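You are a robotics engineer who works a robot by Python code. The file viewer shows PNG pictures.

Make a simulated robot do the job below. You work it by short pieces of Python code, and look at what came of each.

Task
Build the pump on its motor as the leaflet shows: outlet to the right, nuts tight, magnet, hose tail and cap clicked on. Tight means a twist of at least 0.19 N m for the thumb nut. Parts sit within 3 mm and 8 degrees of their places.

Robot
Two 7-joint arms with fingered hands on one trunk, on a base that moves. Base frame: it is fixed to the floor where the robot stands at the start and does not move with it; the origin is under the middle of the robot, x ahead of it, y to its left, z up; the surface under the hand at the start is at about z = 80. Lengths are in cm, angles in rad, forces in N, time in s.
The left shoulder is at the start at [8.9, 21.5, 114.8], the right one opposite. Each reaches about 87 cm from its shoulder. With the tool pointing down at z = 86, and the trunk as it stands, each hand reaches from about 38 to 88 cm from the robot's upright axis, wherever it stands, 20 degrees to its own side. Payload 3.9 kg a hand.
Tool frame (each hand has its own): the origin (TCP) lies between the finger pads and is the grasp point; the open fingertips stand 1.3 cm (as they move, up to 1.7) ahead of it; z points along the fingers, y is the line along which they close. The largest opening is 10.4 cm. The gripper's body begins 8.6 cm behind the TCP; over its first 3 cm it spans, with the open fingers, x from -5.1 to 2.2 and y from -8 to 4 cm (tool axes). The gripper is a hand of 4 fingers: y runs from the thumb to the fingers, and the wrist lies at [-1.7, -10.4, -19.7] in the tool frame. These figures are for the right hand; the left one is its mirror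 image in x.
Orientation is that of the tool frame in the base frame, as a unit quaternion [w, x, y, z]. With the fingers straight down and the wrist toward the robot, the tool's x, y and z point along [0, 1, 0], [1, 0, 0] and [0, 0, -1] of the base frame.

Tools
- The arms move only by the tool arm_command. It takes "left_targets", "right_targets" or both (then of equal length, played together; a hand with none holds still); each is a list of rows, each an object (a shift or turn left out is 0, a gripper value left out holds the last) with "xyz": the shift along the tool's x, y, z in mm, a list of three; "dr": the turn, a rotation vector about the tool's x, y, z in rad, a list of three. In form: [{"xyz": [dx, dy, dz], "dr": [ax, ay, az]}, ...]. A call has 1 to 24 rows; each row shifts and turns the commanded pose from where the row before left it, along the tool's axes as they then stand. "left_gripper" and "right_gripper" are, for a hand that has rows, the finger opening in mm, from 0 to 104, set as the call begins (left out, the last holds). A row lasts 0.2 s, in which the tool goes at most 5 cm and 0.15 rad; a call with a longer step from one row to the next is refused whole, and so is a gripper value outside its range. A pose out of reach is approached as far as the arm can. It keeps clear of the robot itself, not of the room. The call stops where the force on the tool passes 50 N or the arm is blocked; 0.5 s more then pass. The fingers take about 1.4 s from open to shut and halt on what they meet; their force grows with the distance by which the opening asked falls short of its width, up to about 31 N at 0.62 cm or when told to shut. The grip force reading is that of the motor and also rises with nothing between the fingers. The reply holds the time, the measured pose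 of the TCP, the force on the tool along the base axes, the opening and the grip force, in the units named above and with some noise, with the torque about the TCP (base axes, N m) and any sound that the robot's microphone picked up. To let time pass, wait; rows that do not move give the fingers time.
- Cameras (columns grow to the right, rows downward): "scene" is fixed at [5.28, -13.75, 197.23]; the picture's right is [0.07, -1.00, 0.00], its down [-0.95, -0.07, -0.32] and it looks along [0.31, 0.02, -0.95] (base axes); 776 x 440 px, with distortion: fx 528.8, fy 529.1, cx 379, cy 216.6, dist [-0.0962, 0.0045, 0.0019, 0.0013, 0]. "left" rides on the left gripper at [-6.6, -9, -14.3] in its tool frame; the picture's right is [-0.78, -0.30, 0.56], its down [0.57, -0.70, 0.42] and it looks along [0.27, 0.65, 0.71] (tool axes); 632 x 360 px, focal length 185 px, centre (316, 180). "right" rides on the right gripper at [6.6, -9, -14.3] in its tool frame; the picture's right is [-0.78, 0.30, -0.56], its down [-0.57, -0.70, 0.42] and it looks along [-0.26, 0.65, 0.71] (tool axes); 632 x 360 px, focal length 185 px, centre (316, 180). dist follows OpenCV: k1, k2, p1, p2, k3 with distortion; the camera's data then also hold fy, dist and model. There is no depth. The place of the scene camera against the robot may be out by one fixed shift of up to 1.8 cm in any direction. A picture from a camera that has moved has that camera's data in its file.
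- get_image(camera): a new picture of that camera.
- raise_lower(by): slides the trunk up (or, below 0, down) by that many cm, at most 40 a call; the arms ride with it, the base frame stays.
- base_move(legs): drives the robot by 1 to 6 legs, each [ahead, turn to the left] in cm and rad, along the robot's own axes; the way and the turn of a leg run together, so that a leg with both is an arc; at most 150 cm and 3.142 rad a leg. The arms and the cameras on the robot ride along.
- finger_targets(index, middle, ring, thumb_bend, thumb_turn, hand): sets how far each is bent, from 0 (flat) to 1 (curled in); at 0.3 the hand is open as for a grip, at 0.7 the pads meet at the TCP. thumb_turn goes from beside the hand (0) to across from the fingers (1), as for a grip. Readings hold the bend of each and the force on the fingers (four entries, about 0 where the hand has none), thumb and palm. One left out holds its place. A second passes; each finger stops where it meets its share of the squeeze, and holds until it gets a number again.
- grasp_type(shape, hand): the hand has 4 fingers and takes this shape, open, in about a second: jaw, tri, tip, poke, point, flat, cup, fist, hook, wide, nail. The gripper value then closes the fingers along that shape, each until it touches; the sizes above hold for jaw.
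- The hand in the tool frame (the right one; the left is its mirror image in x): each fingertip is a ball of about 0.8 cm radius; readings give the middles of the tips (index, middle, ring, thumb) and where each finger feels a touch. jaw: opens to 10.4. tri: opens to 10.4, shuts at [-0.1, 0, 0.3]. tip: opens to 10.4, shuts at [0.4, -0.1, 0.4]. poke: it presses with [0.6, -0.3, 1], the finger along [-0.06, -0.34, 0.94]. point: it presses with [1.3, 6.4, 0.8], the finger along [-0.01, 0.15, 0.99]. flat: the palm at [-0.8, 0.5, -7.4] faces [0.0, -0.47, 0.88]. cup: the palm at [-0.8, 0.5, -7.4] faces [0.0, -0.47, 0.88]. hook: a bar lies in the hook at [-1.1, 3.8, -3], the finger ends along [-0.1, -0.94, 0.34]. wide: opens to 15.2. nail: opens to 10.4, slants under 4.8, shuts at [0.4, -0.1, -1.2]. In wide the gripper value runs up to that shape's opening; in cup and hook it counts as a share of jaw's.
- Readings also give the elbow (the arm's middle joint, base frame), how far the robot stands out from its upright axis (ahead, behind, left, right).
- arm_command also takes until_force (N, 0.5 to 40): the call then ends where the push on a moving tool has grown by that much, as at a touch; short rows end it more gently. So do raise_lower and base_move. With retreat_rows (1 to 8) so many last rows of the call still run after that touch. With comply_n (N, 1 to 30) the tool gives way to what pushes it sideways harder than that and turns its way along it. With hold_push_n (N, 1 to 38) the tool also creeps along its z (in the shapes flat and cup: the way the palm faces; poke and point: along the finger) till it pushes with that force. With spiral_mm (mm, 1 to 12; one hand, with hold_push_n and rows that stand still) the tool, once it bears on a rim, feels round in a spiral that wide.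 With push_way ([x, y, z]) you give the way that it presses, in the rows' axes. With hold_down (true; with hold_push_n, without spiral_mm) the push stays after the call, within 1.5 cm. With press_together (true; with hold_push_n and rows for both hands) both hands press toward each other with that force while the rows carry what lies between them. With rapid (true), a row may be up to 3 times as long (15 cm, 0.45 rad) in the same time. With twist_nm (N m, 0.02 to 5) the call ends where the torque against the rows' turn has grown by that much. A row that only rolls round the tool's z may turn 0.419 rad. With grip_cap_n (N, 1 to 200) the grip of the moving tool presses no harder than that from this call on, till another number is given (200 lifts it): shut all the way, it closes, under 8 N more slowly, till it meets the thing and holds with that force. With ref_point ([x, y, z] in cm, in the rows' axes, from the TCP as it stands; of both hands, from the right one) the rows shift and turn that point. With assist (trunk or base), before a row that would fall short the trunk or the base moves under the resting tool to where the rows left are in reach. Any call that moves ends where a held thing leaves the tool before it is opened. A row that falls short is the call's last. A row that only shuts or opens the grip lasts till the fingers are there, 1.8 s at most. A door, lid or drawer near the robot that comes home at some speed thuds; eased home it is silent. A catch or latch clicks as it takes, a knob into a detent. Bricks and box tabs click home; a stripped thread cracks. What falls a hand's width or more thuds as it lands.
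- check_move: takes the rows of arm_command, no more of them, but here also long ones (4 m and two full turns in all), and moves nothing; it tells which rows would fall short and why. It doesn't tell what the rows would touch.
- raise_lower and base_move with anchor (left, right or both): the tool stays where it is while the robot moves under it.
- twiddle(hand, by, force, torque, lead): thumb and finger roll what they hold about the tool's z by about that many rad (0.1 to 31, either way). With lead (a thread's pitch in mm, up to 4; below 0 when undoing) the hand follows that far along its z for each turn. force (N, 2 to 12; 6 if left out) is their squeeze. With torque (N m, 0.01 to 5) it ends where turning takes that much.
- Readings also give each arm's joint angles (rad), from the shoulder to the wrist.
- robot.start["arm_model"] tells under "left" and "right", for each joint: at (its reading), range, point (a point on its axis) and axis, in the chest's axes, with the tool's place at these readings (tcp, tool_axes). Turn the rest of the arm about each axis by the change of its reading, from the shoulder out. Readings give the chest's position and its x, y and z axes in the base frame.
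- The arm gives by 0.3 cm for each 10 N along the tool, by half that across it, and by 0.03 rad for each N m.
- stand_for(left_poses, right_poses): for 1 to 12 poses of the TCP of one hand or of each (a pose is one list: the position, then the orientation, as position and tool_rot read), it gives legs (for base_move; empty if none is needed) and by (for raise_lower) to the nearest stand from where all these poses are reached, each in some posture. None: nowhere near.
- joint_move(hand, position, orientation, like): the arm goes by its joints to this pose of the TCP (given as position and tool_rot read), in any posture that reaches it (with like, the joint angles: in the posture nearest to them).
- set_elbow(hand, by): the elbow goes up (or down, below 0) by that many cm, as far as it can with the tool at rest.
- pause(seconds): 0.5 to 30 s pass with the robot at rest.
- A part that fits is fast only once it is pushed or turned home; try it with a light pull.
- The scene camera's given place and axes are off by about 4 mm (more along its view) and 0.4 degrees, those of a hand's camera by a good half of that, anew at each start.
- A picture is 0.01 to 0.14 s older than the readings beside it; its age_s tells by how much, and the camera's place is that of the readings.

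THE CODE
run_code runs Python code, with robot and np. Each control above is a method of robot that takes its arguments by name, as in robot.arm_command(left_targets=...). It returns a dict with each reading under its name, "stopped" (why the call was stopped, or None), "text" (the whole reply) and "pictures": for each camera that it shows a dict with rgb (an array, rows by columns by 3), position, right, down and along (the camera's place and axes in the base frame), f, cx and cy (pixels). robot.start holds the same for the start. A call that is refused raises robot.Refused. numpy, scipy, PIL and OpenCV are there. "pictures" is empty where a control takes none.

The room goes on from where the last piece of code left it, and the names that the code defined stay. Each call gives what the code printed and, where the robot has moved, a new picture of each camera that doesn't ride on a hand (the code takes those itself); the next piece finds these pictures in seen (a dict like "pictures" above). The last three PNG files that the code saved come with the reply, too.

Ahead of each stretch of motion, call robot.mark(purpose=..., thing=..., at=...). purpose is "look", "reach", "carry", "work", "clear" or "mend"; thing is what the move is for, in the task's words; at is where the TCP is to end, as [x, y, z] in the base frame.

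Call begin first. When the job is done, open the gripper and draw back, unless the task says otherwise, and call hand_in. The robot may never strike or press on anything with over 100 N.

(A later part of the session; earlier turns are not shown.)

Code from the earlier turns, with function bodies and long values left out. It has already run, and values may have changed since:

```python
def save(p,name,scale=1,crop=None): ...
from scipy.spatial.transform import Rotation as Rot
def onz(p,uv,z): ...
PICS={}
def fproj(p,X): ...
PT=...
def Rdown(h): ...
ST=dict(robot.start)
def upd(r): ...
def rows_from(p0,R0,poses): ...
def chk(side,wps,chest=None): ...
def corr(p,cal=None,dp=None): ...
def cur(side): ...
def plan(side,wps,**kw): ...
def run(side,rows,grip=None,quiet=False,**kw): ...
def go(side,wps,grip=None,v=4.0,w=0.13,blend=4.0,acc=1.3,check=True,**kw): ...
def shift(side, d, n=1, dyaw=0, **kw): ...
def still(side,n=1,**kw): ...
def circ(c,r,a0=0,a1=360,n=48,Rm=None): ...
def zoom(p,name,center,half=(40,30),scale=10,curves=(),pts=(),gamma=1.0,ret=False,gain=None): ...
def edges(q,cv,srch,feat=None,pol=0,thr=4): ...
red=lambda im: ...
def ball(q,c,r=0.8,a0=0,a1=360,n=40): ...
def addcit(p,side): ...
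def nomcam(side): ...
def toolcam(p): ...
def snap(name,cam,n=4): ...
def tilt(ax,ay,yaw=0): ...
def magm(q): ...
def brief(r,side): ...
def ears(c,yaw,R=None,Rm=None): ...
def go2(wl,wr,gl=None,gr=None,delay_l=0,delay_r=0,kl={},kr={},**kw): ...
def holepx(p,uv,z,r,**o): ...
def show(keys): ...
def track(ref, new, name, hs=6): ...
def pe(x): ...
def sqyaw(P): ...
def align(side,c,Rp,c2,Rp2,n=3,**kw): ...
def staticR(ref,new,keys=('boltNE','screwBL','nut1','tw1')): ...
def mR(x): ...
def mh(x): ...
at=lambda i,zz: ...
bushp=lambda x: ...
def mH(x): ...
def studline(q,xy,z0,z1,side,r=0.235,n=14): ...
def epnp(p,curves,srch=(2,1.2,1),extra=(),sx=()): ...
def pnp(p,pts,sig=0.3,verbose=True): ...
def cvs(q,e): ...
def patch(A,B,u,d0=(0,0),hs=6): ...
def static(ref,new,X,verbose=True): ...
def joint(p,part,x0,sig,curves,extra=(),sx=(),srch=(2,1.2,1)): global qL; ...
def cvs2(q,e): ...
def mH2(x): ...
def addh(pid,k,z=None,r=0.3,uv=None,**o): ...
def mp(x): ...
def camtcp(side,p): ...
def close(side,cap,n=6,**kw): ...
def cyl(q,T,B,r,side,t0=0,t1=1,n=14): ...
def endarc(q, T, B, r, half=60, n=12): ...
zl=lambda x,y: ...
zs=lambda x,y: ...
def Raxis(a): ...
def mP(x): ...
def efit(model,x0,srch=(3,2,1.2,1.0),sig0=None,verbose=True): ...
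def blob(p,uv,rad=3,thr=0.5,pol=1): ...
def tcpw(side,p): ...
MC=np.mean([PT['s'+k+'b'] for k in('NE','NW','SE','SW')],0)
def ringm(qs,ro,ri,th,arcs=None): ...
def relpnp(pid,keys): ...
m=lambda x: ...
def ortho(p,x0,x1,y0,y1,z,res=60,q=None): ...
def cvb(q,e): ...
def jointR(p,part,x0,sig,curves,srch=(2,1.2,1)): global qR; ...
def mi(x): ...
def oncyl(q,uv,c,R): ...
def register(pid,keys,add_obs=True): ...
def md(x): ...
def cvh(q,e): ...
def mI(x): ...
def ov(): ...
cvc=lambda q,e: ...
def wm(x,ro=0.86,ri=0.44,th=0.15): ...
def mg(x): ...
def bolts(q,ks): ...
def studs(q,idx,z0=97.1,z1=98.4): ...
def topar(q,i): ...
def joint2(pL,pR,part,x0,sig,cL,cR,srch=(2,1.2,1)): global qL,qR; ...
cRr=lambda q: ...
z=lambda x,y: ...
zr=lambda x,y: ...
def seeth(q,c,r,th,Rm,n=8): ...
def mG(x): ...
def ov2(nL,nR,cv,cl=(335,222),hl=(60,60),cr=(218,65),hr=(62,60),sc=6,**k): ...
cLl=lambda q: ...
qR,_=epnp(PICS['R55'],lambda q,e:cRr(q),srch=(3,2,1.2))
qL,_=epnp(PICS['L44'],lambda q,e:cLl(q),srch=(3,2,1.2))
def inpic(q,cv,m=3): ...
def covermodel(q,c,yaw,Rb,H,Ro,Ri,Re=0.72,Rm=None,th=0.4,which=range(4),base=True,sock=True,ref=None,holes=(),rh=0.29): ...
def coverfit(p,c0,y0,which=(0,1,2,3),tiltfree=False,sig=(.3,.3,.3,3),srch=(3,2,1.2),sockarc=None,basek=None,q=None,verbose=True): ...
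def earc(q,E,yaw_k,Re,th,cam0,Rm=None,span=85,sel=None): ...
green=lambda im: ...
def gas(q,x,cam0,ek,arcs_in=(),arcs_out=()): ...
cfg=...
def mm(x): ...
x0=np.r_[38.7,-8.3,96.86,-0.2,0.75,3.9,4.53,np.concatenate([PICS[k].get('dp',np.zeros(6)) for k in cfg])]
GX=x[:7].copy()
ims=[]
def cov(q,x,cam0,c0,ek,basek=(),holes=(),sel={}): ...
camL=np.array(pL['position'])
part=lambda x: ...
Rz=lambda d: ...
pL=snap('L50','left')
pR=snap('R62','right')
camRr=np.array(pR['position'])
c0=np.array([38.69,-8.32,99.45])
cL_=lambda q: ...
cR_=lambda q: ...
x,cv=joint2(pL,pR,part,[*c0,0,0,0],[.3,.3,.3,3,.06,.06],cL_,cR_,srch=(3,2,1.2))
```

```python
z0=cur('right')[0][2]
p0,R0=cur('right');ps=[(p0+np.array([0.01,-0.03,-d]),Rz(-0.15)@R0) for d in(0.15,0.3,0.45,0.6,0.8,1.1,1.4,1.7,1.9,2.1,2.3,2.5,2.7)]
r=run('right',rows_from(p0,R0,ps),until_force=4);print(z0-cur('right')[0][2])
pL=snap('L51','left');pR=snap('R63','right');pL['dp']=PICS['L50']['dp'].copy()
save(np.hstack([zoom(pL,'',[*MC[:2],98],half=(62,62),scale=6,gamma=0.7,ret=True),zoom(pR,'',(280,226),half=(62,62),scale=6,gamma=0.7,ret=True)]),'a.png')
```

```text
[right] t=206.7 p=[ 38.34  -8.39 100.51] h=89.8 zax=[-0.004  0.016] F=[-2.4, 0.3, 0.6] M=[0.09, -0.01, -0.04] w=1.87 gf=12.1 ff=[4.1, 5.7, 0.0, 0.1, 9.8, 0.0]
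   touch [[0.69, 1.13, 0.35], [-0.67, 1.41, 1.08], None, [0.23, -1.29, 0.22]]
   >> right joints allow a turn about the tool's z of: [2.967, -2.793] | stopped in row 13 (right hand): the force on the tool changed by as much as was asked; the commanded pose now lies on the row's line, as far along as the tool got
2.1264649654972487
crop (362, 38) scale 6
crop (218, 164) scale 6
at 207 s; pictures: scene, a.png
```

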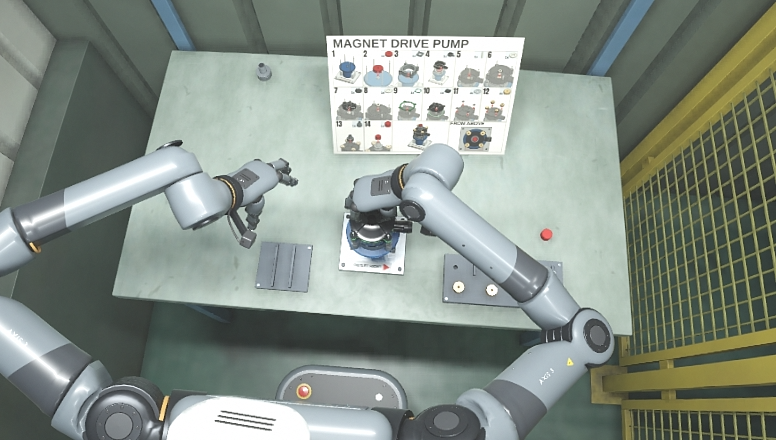

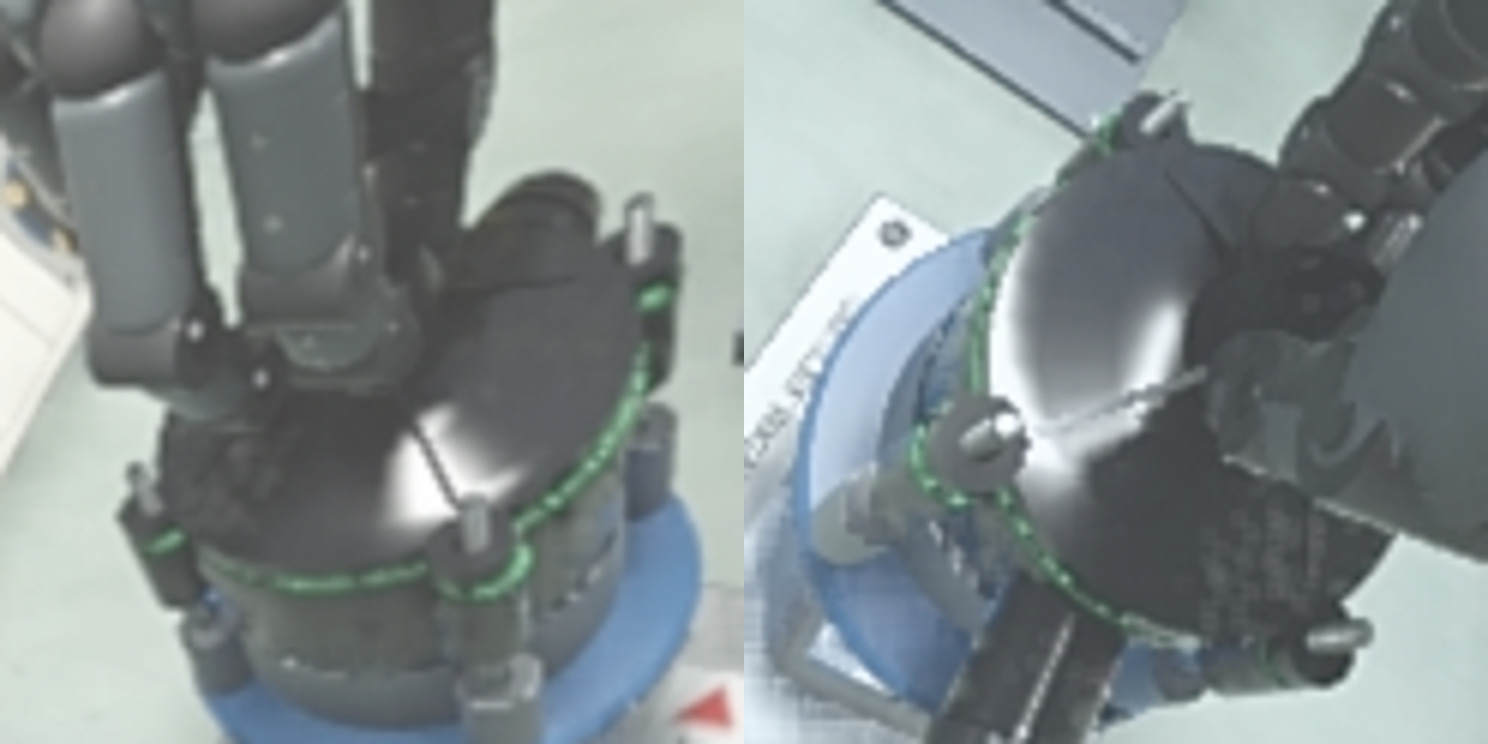

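```python
robot.mark(purpose='clear',thing='cover',at=[38.4,-8.4,104])
r=still('right',1,grip=42)
for k in ['R%d'%i for i in range(19,53)]:
    if k in PICS:
        p=PICS[k];Rm=p['Rt'];print(k,p['tcp'].round(2),round(np.degrees(np.arctan2(Rm[1,1],Rm[0,1])),1),Rm[:2,2].round(3),p['tips'][[0,3]].tolist())
ims=[zoom(PICS[k],'',(312,228),half=(50,45),scale=5,gamma=0.6,ret=True) for k in('R35','R36','R37','R47','R48','R49')]
save(np.vstack([np.hstack(ims[:3]),np.hstack(ims[3:])]),'a.png')
```

```text
[right] t=208.1 p=[ 38.38  -8.4  100.45] h=89.8 zax=[-0.004  0.016] F=[-1.11, 0.18, 0.4] M=[0.02, 0.0, 0.02] w=4.08 gf=0.0 ff=[0.0, 0.0, 0.0, 0.1, 0.1, 0.0]
   >> right joints allow a turn about the tool's z of: [2.967, -2.793]
R19 [ 34.49 -27.11  88.54] 90.1 [-0.001 -0.001] [[0.94, 2.02, 0.36], [0.02, -2.18, 0.33]]
R20 [ 34.51 -27.34  84.07] 90.1 [ 0. -0.] [[0.74, 1.71, 0.39], [0.01, -1.76, 0.32]]
R21 [ 34.49 -27.32  84.07] 90.1 [ 0. -0.] [[0.71, 0.64, 0.44], [-0.27, -0.86, 0.18]]
R22 [39.21 -8.18 99.3 ] 90.1 [-0.    -0.001] [[0.71, 0.64, 0.44], [-0.11, -1.01, 0.2]]
R23 [39.04 -8.3  97.51] 89.7 [-0.007  0.075] [[0.71, 0.64, 0.44], [-0.11, -1.01, 0.2]]
R24 [38.85 -8.11 96.56] 89.8 [-0.007  0.074] [[0.71, 0.64, 0.44], [-0.02, -0.98, 0.16]]
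R25 [38.87 -8.06 96.54] 89.8 [-0.006  0.074] [[0.71, 0.64, 0.44], [-0.02, -0.98, 0.16]]
R26 [38.88 -8.23 96.41] 89.8 [-0.008  0.073] [[0.83, 1.93, 0.52], [-0.03, -2.13, 0.26]]
R27 [ 34.41 -31.56  85.35] 80.2 [-0.002  0.004] [[0.92, 2.2, 0.4], [-0.02, -2.42, 0.34]]
R28 [ 34.52 -31.48  82.9 ] 80.2 [-0.002  0.004] [[0.92, 2.2, 0.4], [-0.02, -2.42, 0.34]]
R29 [ 34.54 -31.48  82.84] 80.2 [-0.002  0.003] [[0.73, 0.71, 0.3], [0.14, -1.18, 0.23]]
R30 [ 33.97 -31.43  85.42] 80.3 [-0.002  0.004] [[0.9, 2.07, -1.19], [0.11, -2.3, -1.35]]
R31 [ 33.31 -31.72  81.69] 80.2 [-0.001  0.003] [[0.89, 2.02, -1.17], [0.15, -2.16, -1.25]]
R32 [ 33.37 -31.8   82.02] 80.2 [-0.001  0.004] [[0.83, 0.89, -1.16], [0.07, -1.73, -1.39]]
R33 [ 33.4  -31.87  83.85] 80.2 [-0.002  0.004] [[0.69, 0.39, -1.07], [-0.04, -0.89, -1.31]]
R34 [ 30.79 -32.99  82.3 ] -14.7 [ 0.003 -0.   ] [[0.91, 1.95, -1.21], [-0.01, -2.31, -1.3]]
R35 [ 30.91 -33.36  81.15] -15.2 [0.003 0.001] [[0.84, 2.07, -1.19], [-0.01, -2.31, -1.3]]
R36 [ 30.78 -33.41  81.12] -15.2 [0.001 0.001] [[0.72, 0.96, -1.18], [-0.05, -1.63, -1.3]]
R37 [ 30.82 -33.45  81.86] -15.3 [ 0.001 -0.001] [[0.72, 0.96, -1.18], [0.0, -1.75, -1.32]]
R38 [ 33.   -26.97  86.07] 45.3 [ 0.002 -0.004] [[0.84, 1.0, -1.12], [-0.01, -1.73, -1.32]]
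R39 [39.04 -7.97 97.51] 86.2 [-0.002  0.001] [[0.84, 1.0, -1.12], [-0.01, -1.73, -1.32]]
R40 [38.96 -8.05 96.82] 86.1 [-0.004  0.004] [[0.84, 1.0, -1.12], [-0.01, -1.73, -1.32]]
R41 [38.96 -8.08 96.19] 86.1 [-0.002  0.002] [[0.76, 0.96, -1.14], [-0.01, -1.73, -1.32]]
R42 [38.98 -8.08 95.68] 86.3 [-0.002  0.002] [[0.76, 0.96, -1.14], [-0.01, -1.73, -1.32]]
R43 [ 37.89 -28.92  99.02] 29.7 [-0.004  0.002] [[0.84, 1.71, -1.15], [0.04, -1.92, -1.39]]
R44 [ 37.92 -28.89  99.  ] 29.8 [-0.003  0.001] [[0.84, 1.71, -1.15], [0.04, -1.92, -1.39]]
R45 [ 37.94 -28.92  98.99] 29.8 [-0.003  0.   ] [[0.84, 1.71, -1.15], [0.04, -1.92, -1.39]]
R46 [ 33.61 -37.66  83.55] -5.1 [-0.001  0.003] [[0.9, 1.84, -1.12], [0.06, -2.0, -1.27]]
R47 [ 33.46 -37.99  81.17] -5.1 [-0.     0.004] [[0.89, 1.82, -1.18], [0.06, -2.0, -1.27]]
R48 [ 33.48 -37.99  81.15] -5.1 [0.    0.005] [[0.85, 1.16, -1.21], [0.02, -1.7, -1.36]]
R49 [ 33.53 -38.03  81.88] -5.1 [-0.001  0.005] [[0.85, 1.16, -1.21], [-0.03, -1.62, -1.42]]
R50 [38.86 -8.14 96.74] 85.8 [ 0.001 -0.003] [[0.74, 1.06, -1.26], [-0.03, -1.62, -1.42]]
R51 [39.05 -8.07 96.67] 85.8 [ 0.    -0.004] [[0.74, 1.06, -1.26], [-0.03, -1.62, -1.42]]
R52 [39.13 -8.04 96.  ] 85.8 [ 0.    -0.003] [[0.74, 1.06, -1.26], [-0.03, -1.62, -1.42]]
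crop (262, 183) scale 5
crop (262, 183) scale 5
crop (262, 183) scale 5
crop (262, 183) scale 5
crop (262, 183) scale 5
crop (262, 183) scale 5
at 208 s; pictures: scene, a.png
```

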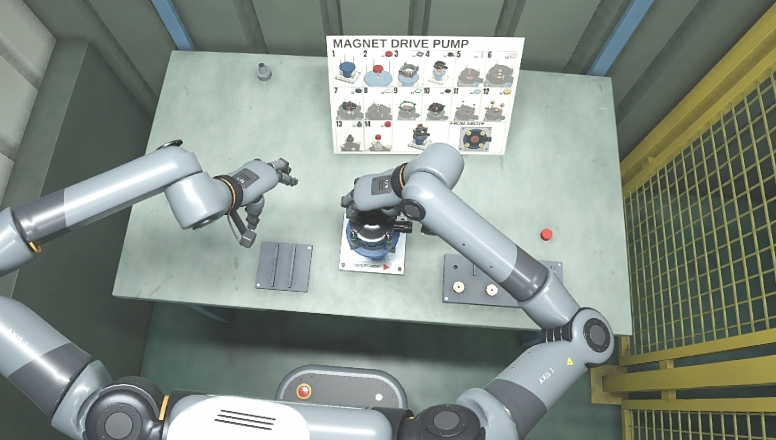

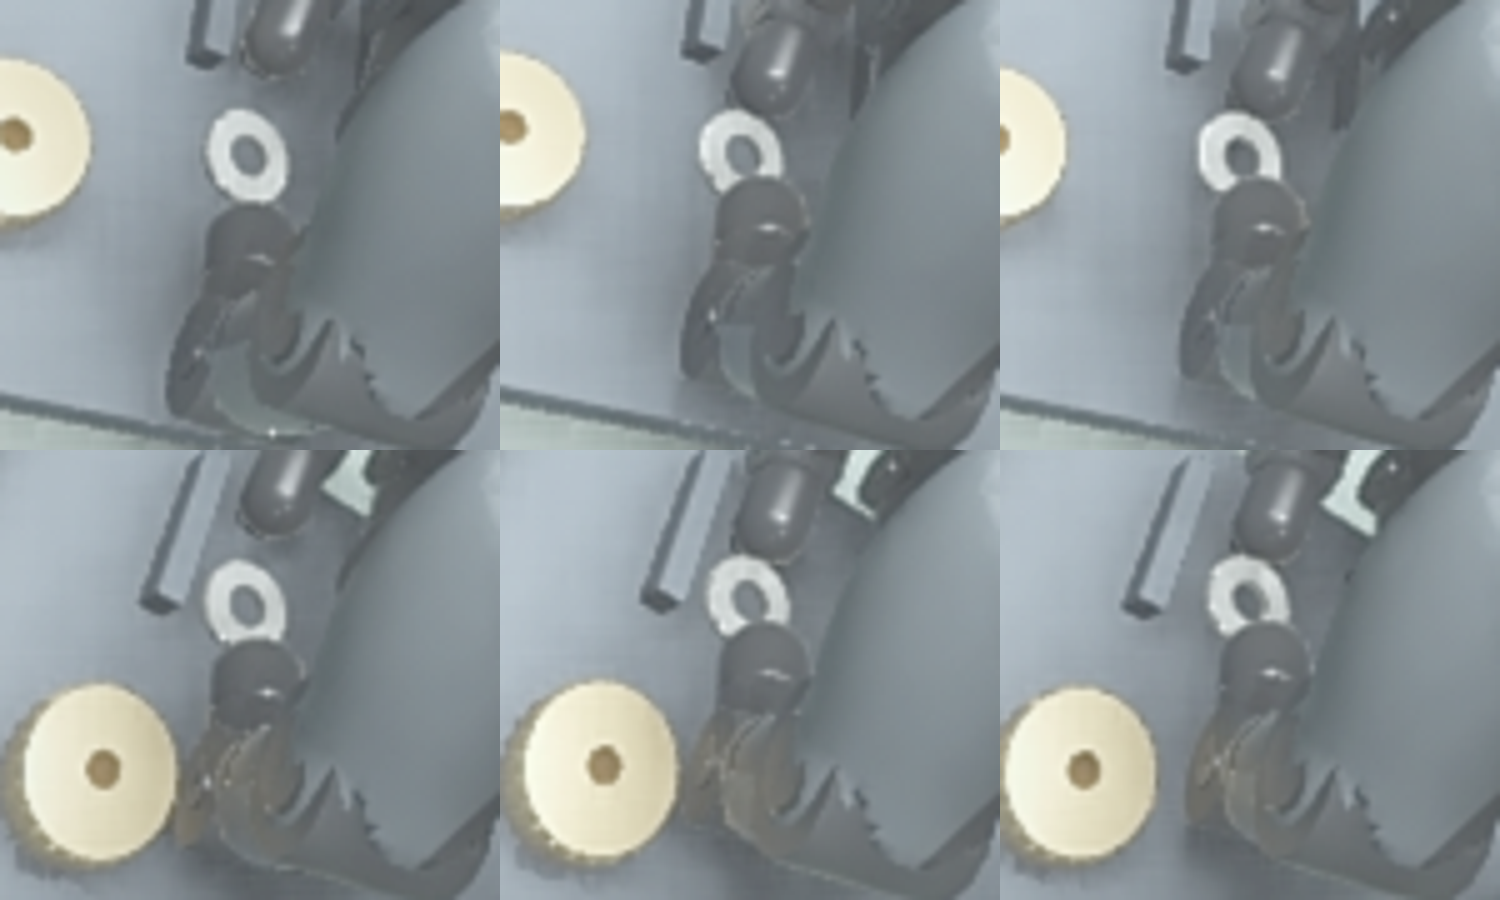

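```python
def tgt(P,h,off=(0.55,-0.18)):
    Rm=Rdown(h);return np.array(P[:2])-Rm[:2,0]*off[0]-Rm[:2,1]*off[1]
t=tgt(PT['w4'],-5);print(t)
wps=[(36.5,-30,103,45),(*t,89,-5),(*t,83.8,-5)]
print(chk('right',[(38.4,-8.4,104.5,90)]+wps+[(*t,82,-5)]))
r=shift('right',[0,0,4.2],n=2)
robot.mark(purpose='reach',thing='steel washer',at=[*t,82.1])
upd(robot.grasp_type(shape='nail',hand='right'))
r=go('right',wps,grip=22,blend=6)
pR=snap('R64','right');pL=snap('L52','left');pS=snap('S27','scene')
save(pR,'a.png',2.3)
save(np.hstack([zoom(pL,'',[*MC[:2],98],half=(62,62),scale=6,gamma=0.7,ret=True),zoom(pR,'',(305,220),half=(62,62),scale=6,gamma=0.7,ret=True)]),'b.png')
```

```text
[ 34.156 -49.84 ]
every row is in reach
[right] t=208.9 p=[ 38.36  -8.36 104.71] h=89.8 zax=[-0.002  0.015] F=[0.0, 0.3, -0.2] M=[0.0, -0.02, -0.01] w=4.1 gf=0.0 ff=[0.0, 0.0, 0.0, 0.0, 0.0, 0.1]
   >> right joints allow a turn about the tool's z of: [2.967, -2.793]
[right] t=213.8 p=[ 34.21 -49.76  83.57] h=-4.9 zax=[ 0.001 -0.   ] F=[1.0, 0.3, 0.0] M=[-0.01, -0.03, -0.05] w=2.15 gf=0.1 ff=[0.0, 0.1, 0.0, 0.0, 0.0, 0.0]
   >> right joints allow a turn about the tool's z of: [1.92, -3.316]
crop (361, 39) scale 6
crop (243, 158) scale 6
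at 214 s; pictures: scene, a.png, b.png
```

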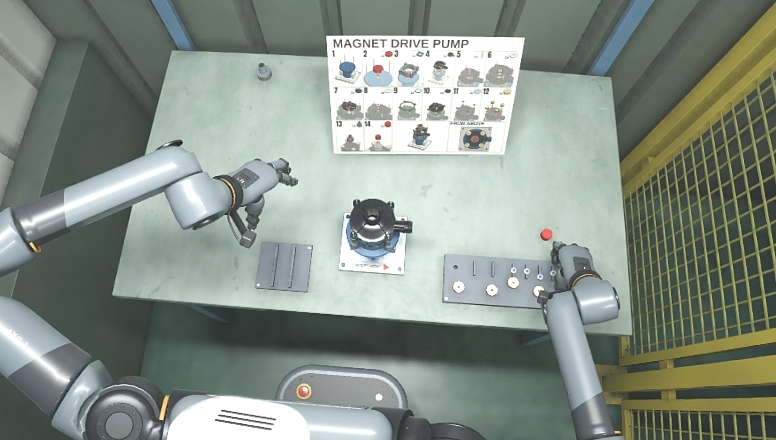

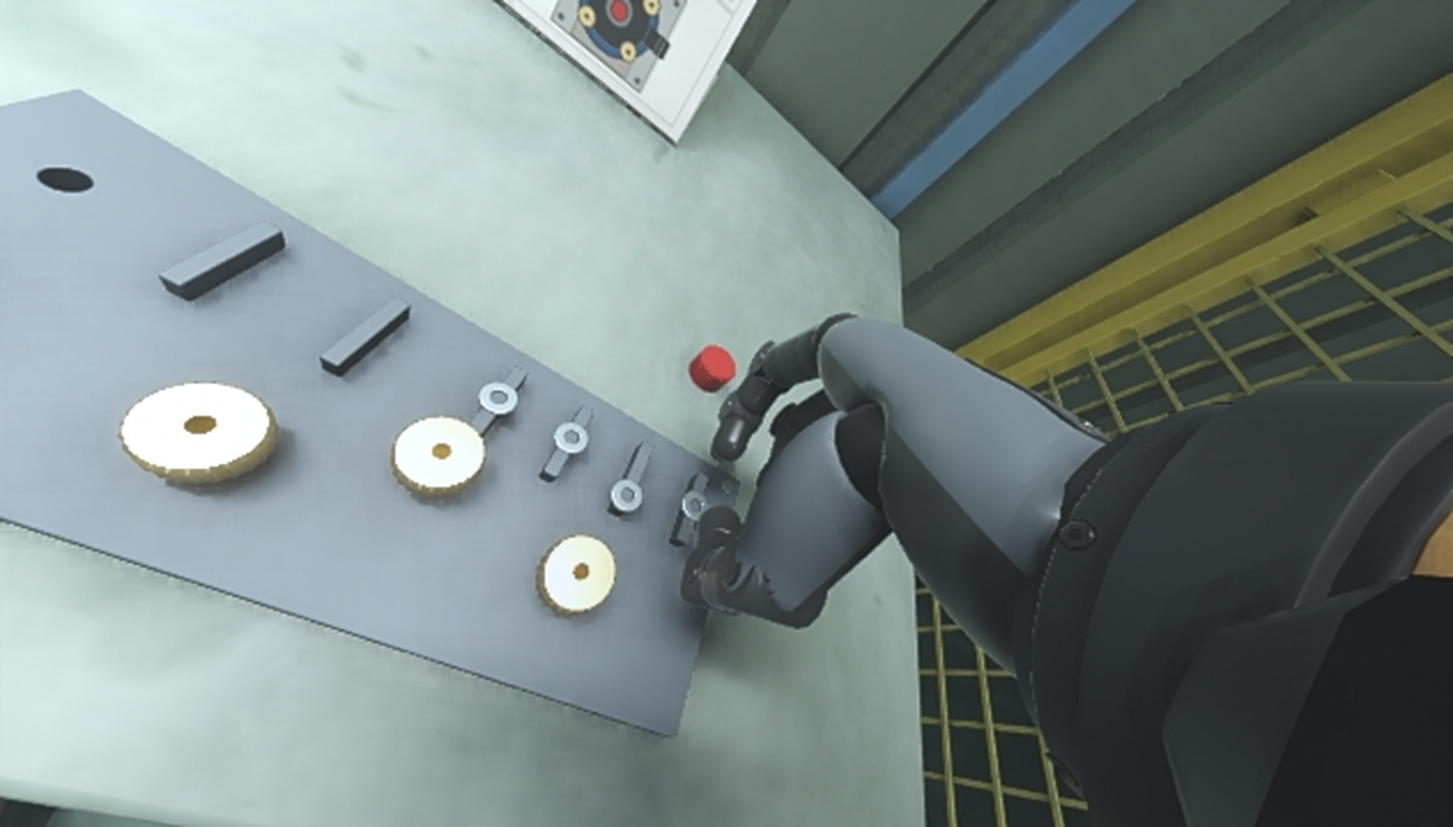

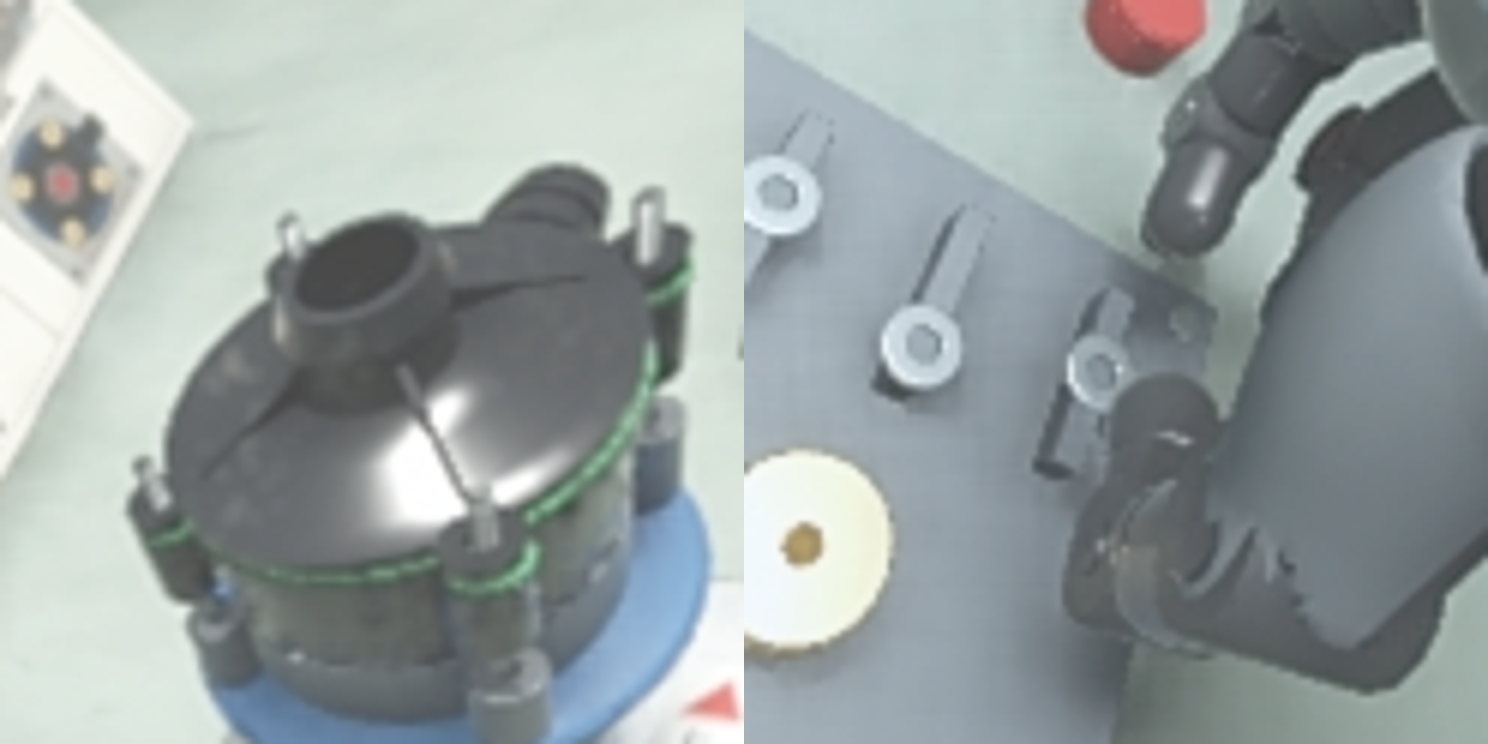

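```python
def inview(p,X,m=12):
    q=corr(p);d=np.array(X)-q['position']
    if d@q['along']<=0:return None
    u=fproj(q,X)[0];return u if (m<u[0]<632-m and m<u[1]<360-m) else None
ks=['R64','R46','R47','R35','R38','R58']
ims=[zoom(PICS[k],'',[33.5,-43.5,82.5],half=(50,45),scale=5,gamma=0.8,ret=True,curves=[circ(PT['w%d'%i],0.65,n=16) for i in(1,2,3,4)]) for k in ks]
save(np.vstack([np.hstack(ims[:3]),np.hstack(ims[3:])]),'a.png')
for k in PICS:
    if k[0]=='R' and k[1:].isdigit():
        v=[i for i in (1,2,3,4) if inview(PICS[k],PT['w%d'%i]) is not None]
        if v: print(k,v,np.round(PICS[k]['position']),end='; ')
```

```text
crop (198, 150) scale 5
crop (299, 198) scale 5
crop (312, 190) scale 5
crop (337, 173) scale 5
crop (305, 358) scale 5
crop (228, 313) scale 5
R0 [1, 2, 3, 4] [ 31. -39. 133.]; R1 [1, 2, 3, 4] [ 21. -39. 133.]; R2 [1, 2, 3, 4] [ 21. -39. 143.]; R10 [1] [ 27. -28. 112.]; R11 [1] [ 27. -28. 112.]; R12 [1] [ 27. -28. 112.]; R13 [1] [ 27. -28. 112.]; R14 [1] [ 27. -28. 112.]; R15 [1] [ 27. -28. 112.]; R16 [1] [ 27. -28. 112.]; R17 [1] [ 27. -28. 112.]; R18 [1] [ 27. -28. 112.]; R27 [1] [ 26. -39. 100.]; R28 [1] [ 27. -39.  97.]; R29 [1] [ 27. -39.  97.]; R30 [1] [ 26. -39. 100.]; R31 [1] [ 25. -39.  96.]; R32 [1] [ 26. -40.  96.]; R33 [1] [ 25. -40.  98.]; R34 [1, 2, 3, 4] [ 24. -24.  97.]; R35 [1, 2, 3, 4] [ 24. -24.  96.]; R36 [1, 2, 3, 4] [ 24. -25.  96.]; R37 [1, 2, 3, 4] [ 24. -25.  96.]; R43 [1] [ 27. -28. 113.]; R44 [1] [ 27. -28. 113.]; R45 [1] [ 27. -28. 113.]; R46 [1, 2, 3, 4] [ 25. -30.  98.]; R47 [1, 2, 3, 4] [ 25. -31.  96.]; R48 [1, 2, 3, 4] [ 25. -31.  96.]; R49 [1, 2, 3, 4] [ 25. -31.  96.]; R53 [1] [ 27. -28. 113.]; R54 [1] [ 27. -28. 113.]; R55 [1] [ 27. -28. 113.]; R56 [1] [ 27. -28. 113.]; R57 [1] [ 27. -28. 113.]; R58 [1]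 [ 27. -28. 113.]; R64 [1, 2, 3, 4] [ 26. -42.  98.];
at 214 s; pictures: a.png
```

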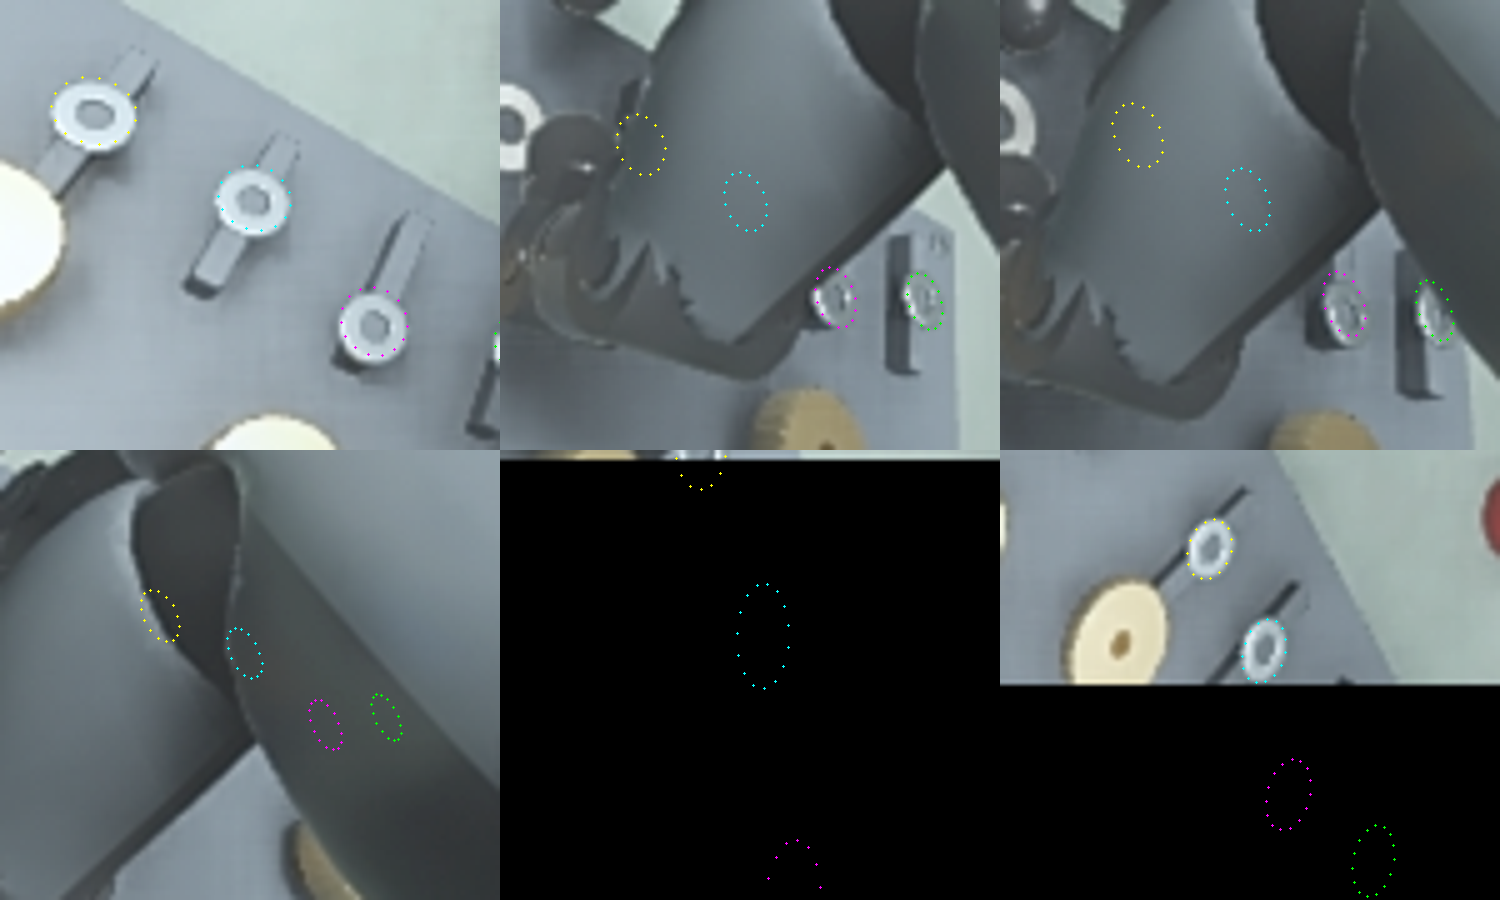

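```python
def disc(q,c,ro,ri,th,cam0,c0,Rm=None,mask=None,n=7):
    Rm=np.eye(3) if Rm is None else Rm;c=np.array(c,float)
    v=np.array(c0)-cam0;a_=np.degrees(np.arctan2(v[1],v[0]));nn=Rm[:,2]*th/2;out=[]
    segs=[(c+nn,ro,-80,0),(c+nn,ro,0,80),(c-nn,ro,100,180),(c-nn,ro,180,260),(c-nn,ri,-60,60),(c+nn,ri,120,240)]
    for i,(cc,r_,a0,a1) in enumerate(segs):
        if mask is None or i in mask: out.append((q,circ(cc,r_,a_+a0,a_+a1,n,Rm),{}))
    return out
def nutl(q,k,cam0):
    v=PT[k]-cam0;a_=np.degrees(np.arctan2(v[1],v[0]));return [(q,circ(PT[k],0.25,0,345,12),{})]
ks={'R64':([1,2,3,4],['nut2','nut3','nut4']),'R58':([1],['nut1','nut2','nut3']),'R46':([4],['nut2','nut3']),'R0':([1,2,3,4],['nut1','nut2','nut3','nut4'])}
def mm(x):
    out=[]
    for i,(k,(ws,ns)) in enumerate(ks.items()):
        q=corr(PICS[k],None,x[12+6*i:18+6*i]);q['_c']=1;q['k']=k;cam0=np.array(PICS[k]['position'])
        for w in ws: out+=disc(q,[x[2*w-2],x[2*w-1],x[8]],x[9],x[10],x[11],cam0,PT['w%d'%w],mask=([1,2,4,5] if (k,w)==('R64',4) else None))
        for n_ in ns: out+=nutl(q,n_,cam0)
    return out
x0=np.r_[np.concatenate([PT['w%d'%i][:2] for i in(1,2,3,4)]),82.45,0.65,0.28,0.12,np.concatenate([PICS[k].get('dp',np.zeros(6)) for k in ks])]
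x=efit(mm,x0,sig0=[.05]*8+[.15,.05,.05,.05]+([.08]*3+[.002]*3)*len(ks),srch=(2,1.5,1));cv=mm(x)
for i,k in enumerate(ks): PICS[k]['dp']=x[12+6*i:18+6*i]
WX=x[:12].copy()
q=cv[0][0];zoom(q,'a.png',(262,208),half=(60,45),scale=12,gamma=0.8,curves=[c_[1] for c_ in cv if c_[0]['k']=='R64'])
def intool(p,X,side='right'):
    q=corr(p);t,Rm=nomcam(side);qt=toolcam(p)
    A=np.array([q['right'],q['down'],q['along']]);B=np.array([qt['right'],qt['down'],qt['along']])
    return qt['position']+B.T@(A@(np.array(X)-q['position']))
W=lambda w:np.array([WX[2*w-2],WX[2*w-1],WX[8]])
print('w4 tool',intool(pR,W(4)),ST['right_fingertips'])
# reference: earlier successful picks
for k in('R35','R47','R37','R49'):
    qt=toolcam(PICS[k]);u={'R35':(311,214),'R47':(310.5,213.5),'R37':(309.5,214),'R49':(311,213)}[k];X=onz(qt,u,-0.49)
    print(k,X)
```

```text
fit [ 34.07  -40.259  34.06  -43.255  32.982 -46.254  34.046 -49.256  82.492   0.633   0.311   0.062   0.023  -0.107   0.021  -0.001   0.001   0.      0.056
  -0.051   0.064  -0.001   0.      0.      0.009  -0.024  -0.06    0.001  -0.001  -0.001   0.     -0.009   0.034   0.      0.001  -0.001] sd [0.015 0.012 0.017 0.014 0.016 0.016 0.019 0.021 0.035 0.006 0.008 0.028 0.032 0.031 0.026 0.002 0.002 0.001 0.053 0.052 0.054 0.002 0.002 0.002 0.038 0.04
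 0.054 0.002 0.002 0.002 0.062 0.063 0.061 0.001 0.001 0.001] med px 0.14 n [7, 7, 7, 7, 7, 7, 7, 7, 7, 7, 7, 7, 7, 7, 7, 7, 7, 7, 7, 7, 7, 5, 12, 1, 12, 7, 7, 7, 7, 7, 7, 12, 12, 4, 7, 7, 7, 6, 6, 5, 12, 5, 7, 7, 7, 7, 7, 6, 7, 7, 7, 7, 7, 7, 7, 7, 7, 7, 7, 7, 7, 7, 7, 7, 7, 7, 12, 12, 12, 12]
a.png crop (202, 163) scale 12
w4 tool [ 0.243 -0.256  1.149] [[0.89, 1.8, -1.2], [-1.12, -0.43, -4.5], [-3.04, -0.67, -5.42], [0.14, -2.04, -1.31]]
R35 [ 0.243 -0.172 -0.49 ]
R47 [ 0.31  -0.157 -0.49 ]
R37 [ 0.388 -0.265 -0.49 ]
R49 [ 0.28  -0.079 -0.49 ]
at 214 s; pictures: a.png
```

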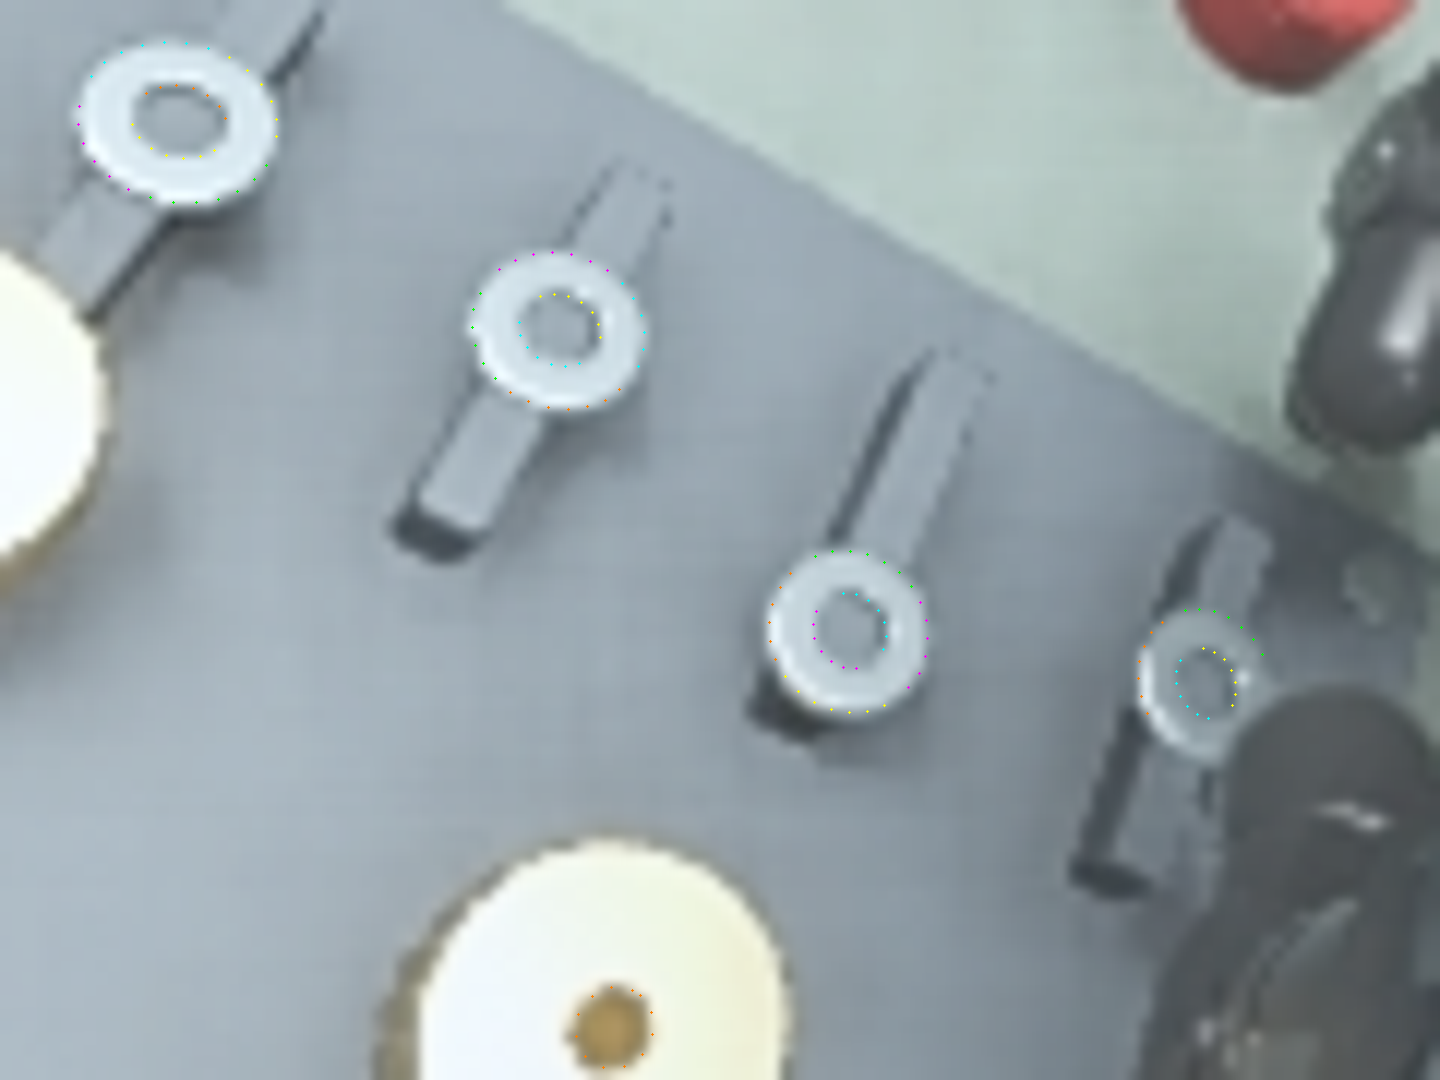

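```python
def tshift(side,dxy,dz,steps,**kw):
    p0,R0=cur(side);d=R0[:,0]*dxy[0]+R0[:,1]*dxy[1];d[2]=0
    ps=[(p0+d+np.array([0,0,-s]),R0) for s in steps]
    return run(side,rows_from(p0,R0,ps),**kw)
z0=cur('right')[0][2]
r=tshift('right',(-0.03,-0.09),0,[0.5,0.95,1.25,1.45,1.6,1.75,1.9,2.05],grip=17,until_force=2);print(z0-cur('right')[0][2],ST['right_fingertips'])
pR=snap('R65','right');qt=toolcam(pR)
zoom(qt,'a.png',(312,218),half=(45,40),scale=12,gamma=0.7,curves=[circ([0.27,-0.17,-0.49],0.63,n=24)])
```

```text
[right] t=215.7 p=[ 34.18 -49.73  82.07] h=-5.3 zax=[ 0.001 -0.002] F=[0.1, -0.7, 0.1] M=[0.01, 0.04, -0.03] w=1.69 gf=0.1 ff=[0.0, 0.0, 0.0, 0.0, 0.3, 0.0]
   >> right joints allow a turn about the tool's z of: [3.665, -3.316] | stopped in row 7 (right hand): the force on the tool changed by as much as was asked; the commanded pose now lies on the row's line, as far along as the tool got
1.5082249712407645 [[0.92, 1.55, -1.25], [-1.12, -0.43, -4.5], [-3.04, -0.67, -5.42], [-0.01, -1.69, -1.25]]
a.png crop (267, 178) scale 12
at 216 s; pictures: scene, a.png
```

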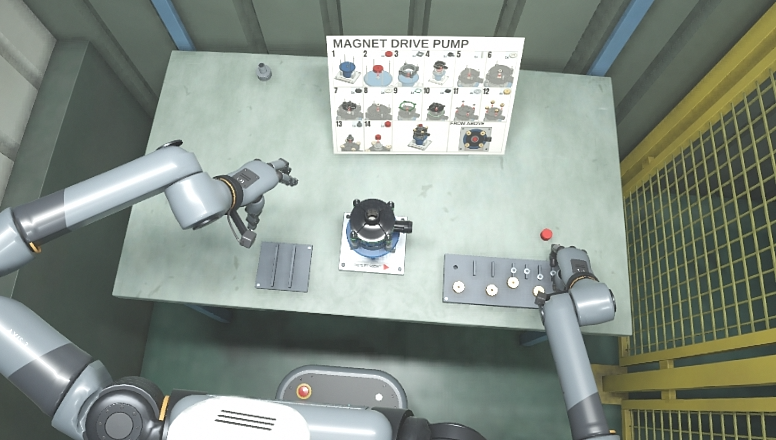

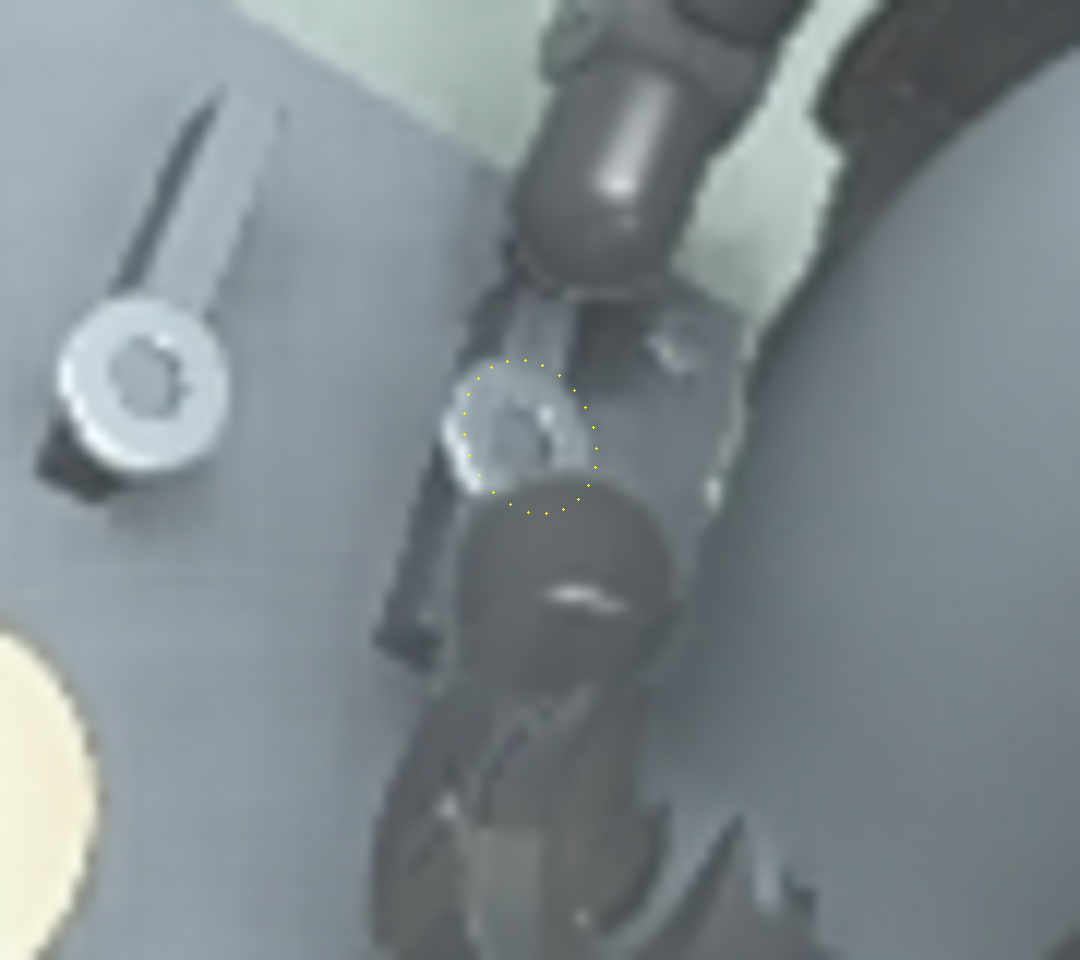

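```python
def washfit(p,z,X0=(0.27,-0.17),mask=(0,1,3,4),show=True,ro=0.633,ri=0.31):
    qt=toolcam(p);F=np.diag([1,-1,-1.])  # flip so that +z is up for the disc model
    q={k:v for k,v in qt.items()};q['position']=F@qt['position']
    for k in('right','down','along'):q[k]=F@qt[k]
    c0=F@np.array([*X0,z]);m=lambda x:disc(q,[x[0],x[1],-z],ro,ri,0.08,q['position'],c0,mask=mask)
    x=efit(m,c0[:2],sig0=[.2,.2],srch=(2.5,1.5,1),verbose=False)
    if show: zoom(q,'a.png',(312,216),half=(30,26),scale=16,gamma=0.7,curves=[c_[1] for c_ in m(x)])
    return np.array([x[0],-x[1],z])
print(washfit(pR,-0.38,(0.3,-0.1),mask=(0,1,2,4,5)),washfit(pR,-0.49,(0.36,-0.2),mask=(0,1,2,4,5),show=False))
def regtray(p,ws,ns):
    cam0=np.array(p['position'])
    def mm(x):
        q=corr(p,None,x);q['_c']=1;out=[]
        for w in ws: out+=disc(q,W(w),0.633,0.31,0.07,cam0,W(w))
        for n_ in ns: out+=nutl(q,n_,cam0)
        return out
    p['dp']=efit(mm,p.get('dp',np.zeros(6)),sig0=[.08]*3+[.002]*3,srch=(2.5,1.5,1),verbose=False);return p['dp']
print(regtray(pR,[1,2,3],['nut2','nut3','nut4']),intool(pR,W(4)))
```

```text
a.png crop (282, 190) scale 16
[ 0.301 -0.199 -0.38 ] [ 0.349 -0.272 -0.49 ]
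[-0.136 -0.137  0.042 -0.001  0.002 -0.   ] [ 0.338 -0.233 -0.445]
at 216 s; pictures: a.png
```

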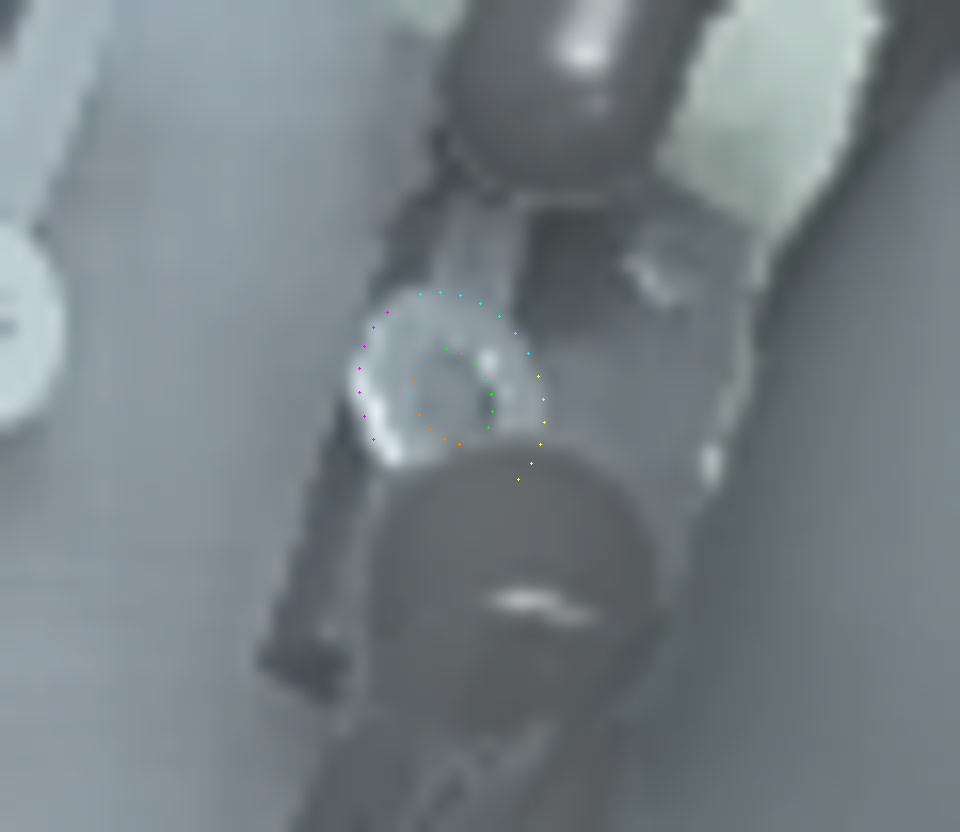

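```python
r=still('right',1,grip=0,grip_cap_n=5,hold_push_n=2.5);print(ST['right_fingertips'])
pR=snap('R66','right');im1=zoom(pR,'',(312,216),half=(30,30),scale=12,gamma=0.7,ret=True)
ff=ST['right_finger forces']
if ST['right_grip_width']>0.35 and ff[0]>1.5 and ff[4]>1.5:
    robot.mark(purpose='carry',thing='steel washer',at=[35.3,-5.3,97.9])
    r=shift('right',[0,0,0.9],n=1);print(ST['right_fingertips'])
pR=snap('R67','right');save(np.hstack([im1,zoom(pR,'',(312,216),half=(30,30),scale=12,gamma=0.7,ret=True)]),'a.png')
```

```text
[right] t=217.0 p=[ 34.13 -49.78  82.07] h=-5.3 zax=[ 0.004 -0.   ] F=[0.4, 0.3, 2.4] M=[-0.01, 0.01, -0.02] w=0.77 gf=5.0 ff=[5.4, 0.0, 0.1, 0.0, 5.4, 0.1]
   touch [[0.63, 0.52, -0.49], None, None, [0.46, -0.89, -0.52]]
   >> right joints allow a turn about the tool's z of: [3.665, -3.316]
[[0.79, 0.93, -1.18], [-1.12, -0.33, -5.13], [-2.99, -0.65, -5.89], [-0.01, -1.48, -1.29]]
crop (282, 186) scale 12
[right] t=217.6 p=[ 34.01 -49.87  82.9 ] h=-5.3 zax=[ 0.002 -0.002] F=[0.3, 0.2, -0.3] M=[-0.02, -0.03, 0.03] w=0.71 gf=5.1 ff=[4.0, 0.1, 0.1, 0.0, 3.9, 0.0]
   touch [[0.55, 0.46, -0.52], None, None, [0.37, -0.96, -0.5]]
   >> right joints allow a turn about the tool's z of: [3.84, -3.316]
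[[0.79, 0.93, -1.18], [-1.08, -0.33, -5.54], [-2.96, -0.59, -6.26], [-0.01, -1.48, -1.29]]
crop (282, 186) scale 12
at 218 s; pictures: scene, a.png
```

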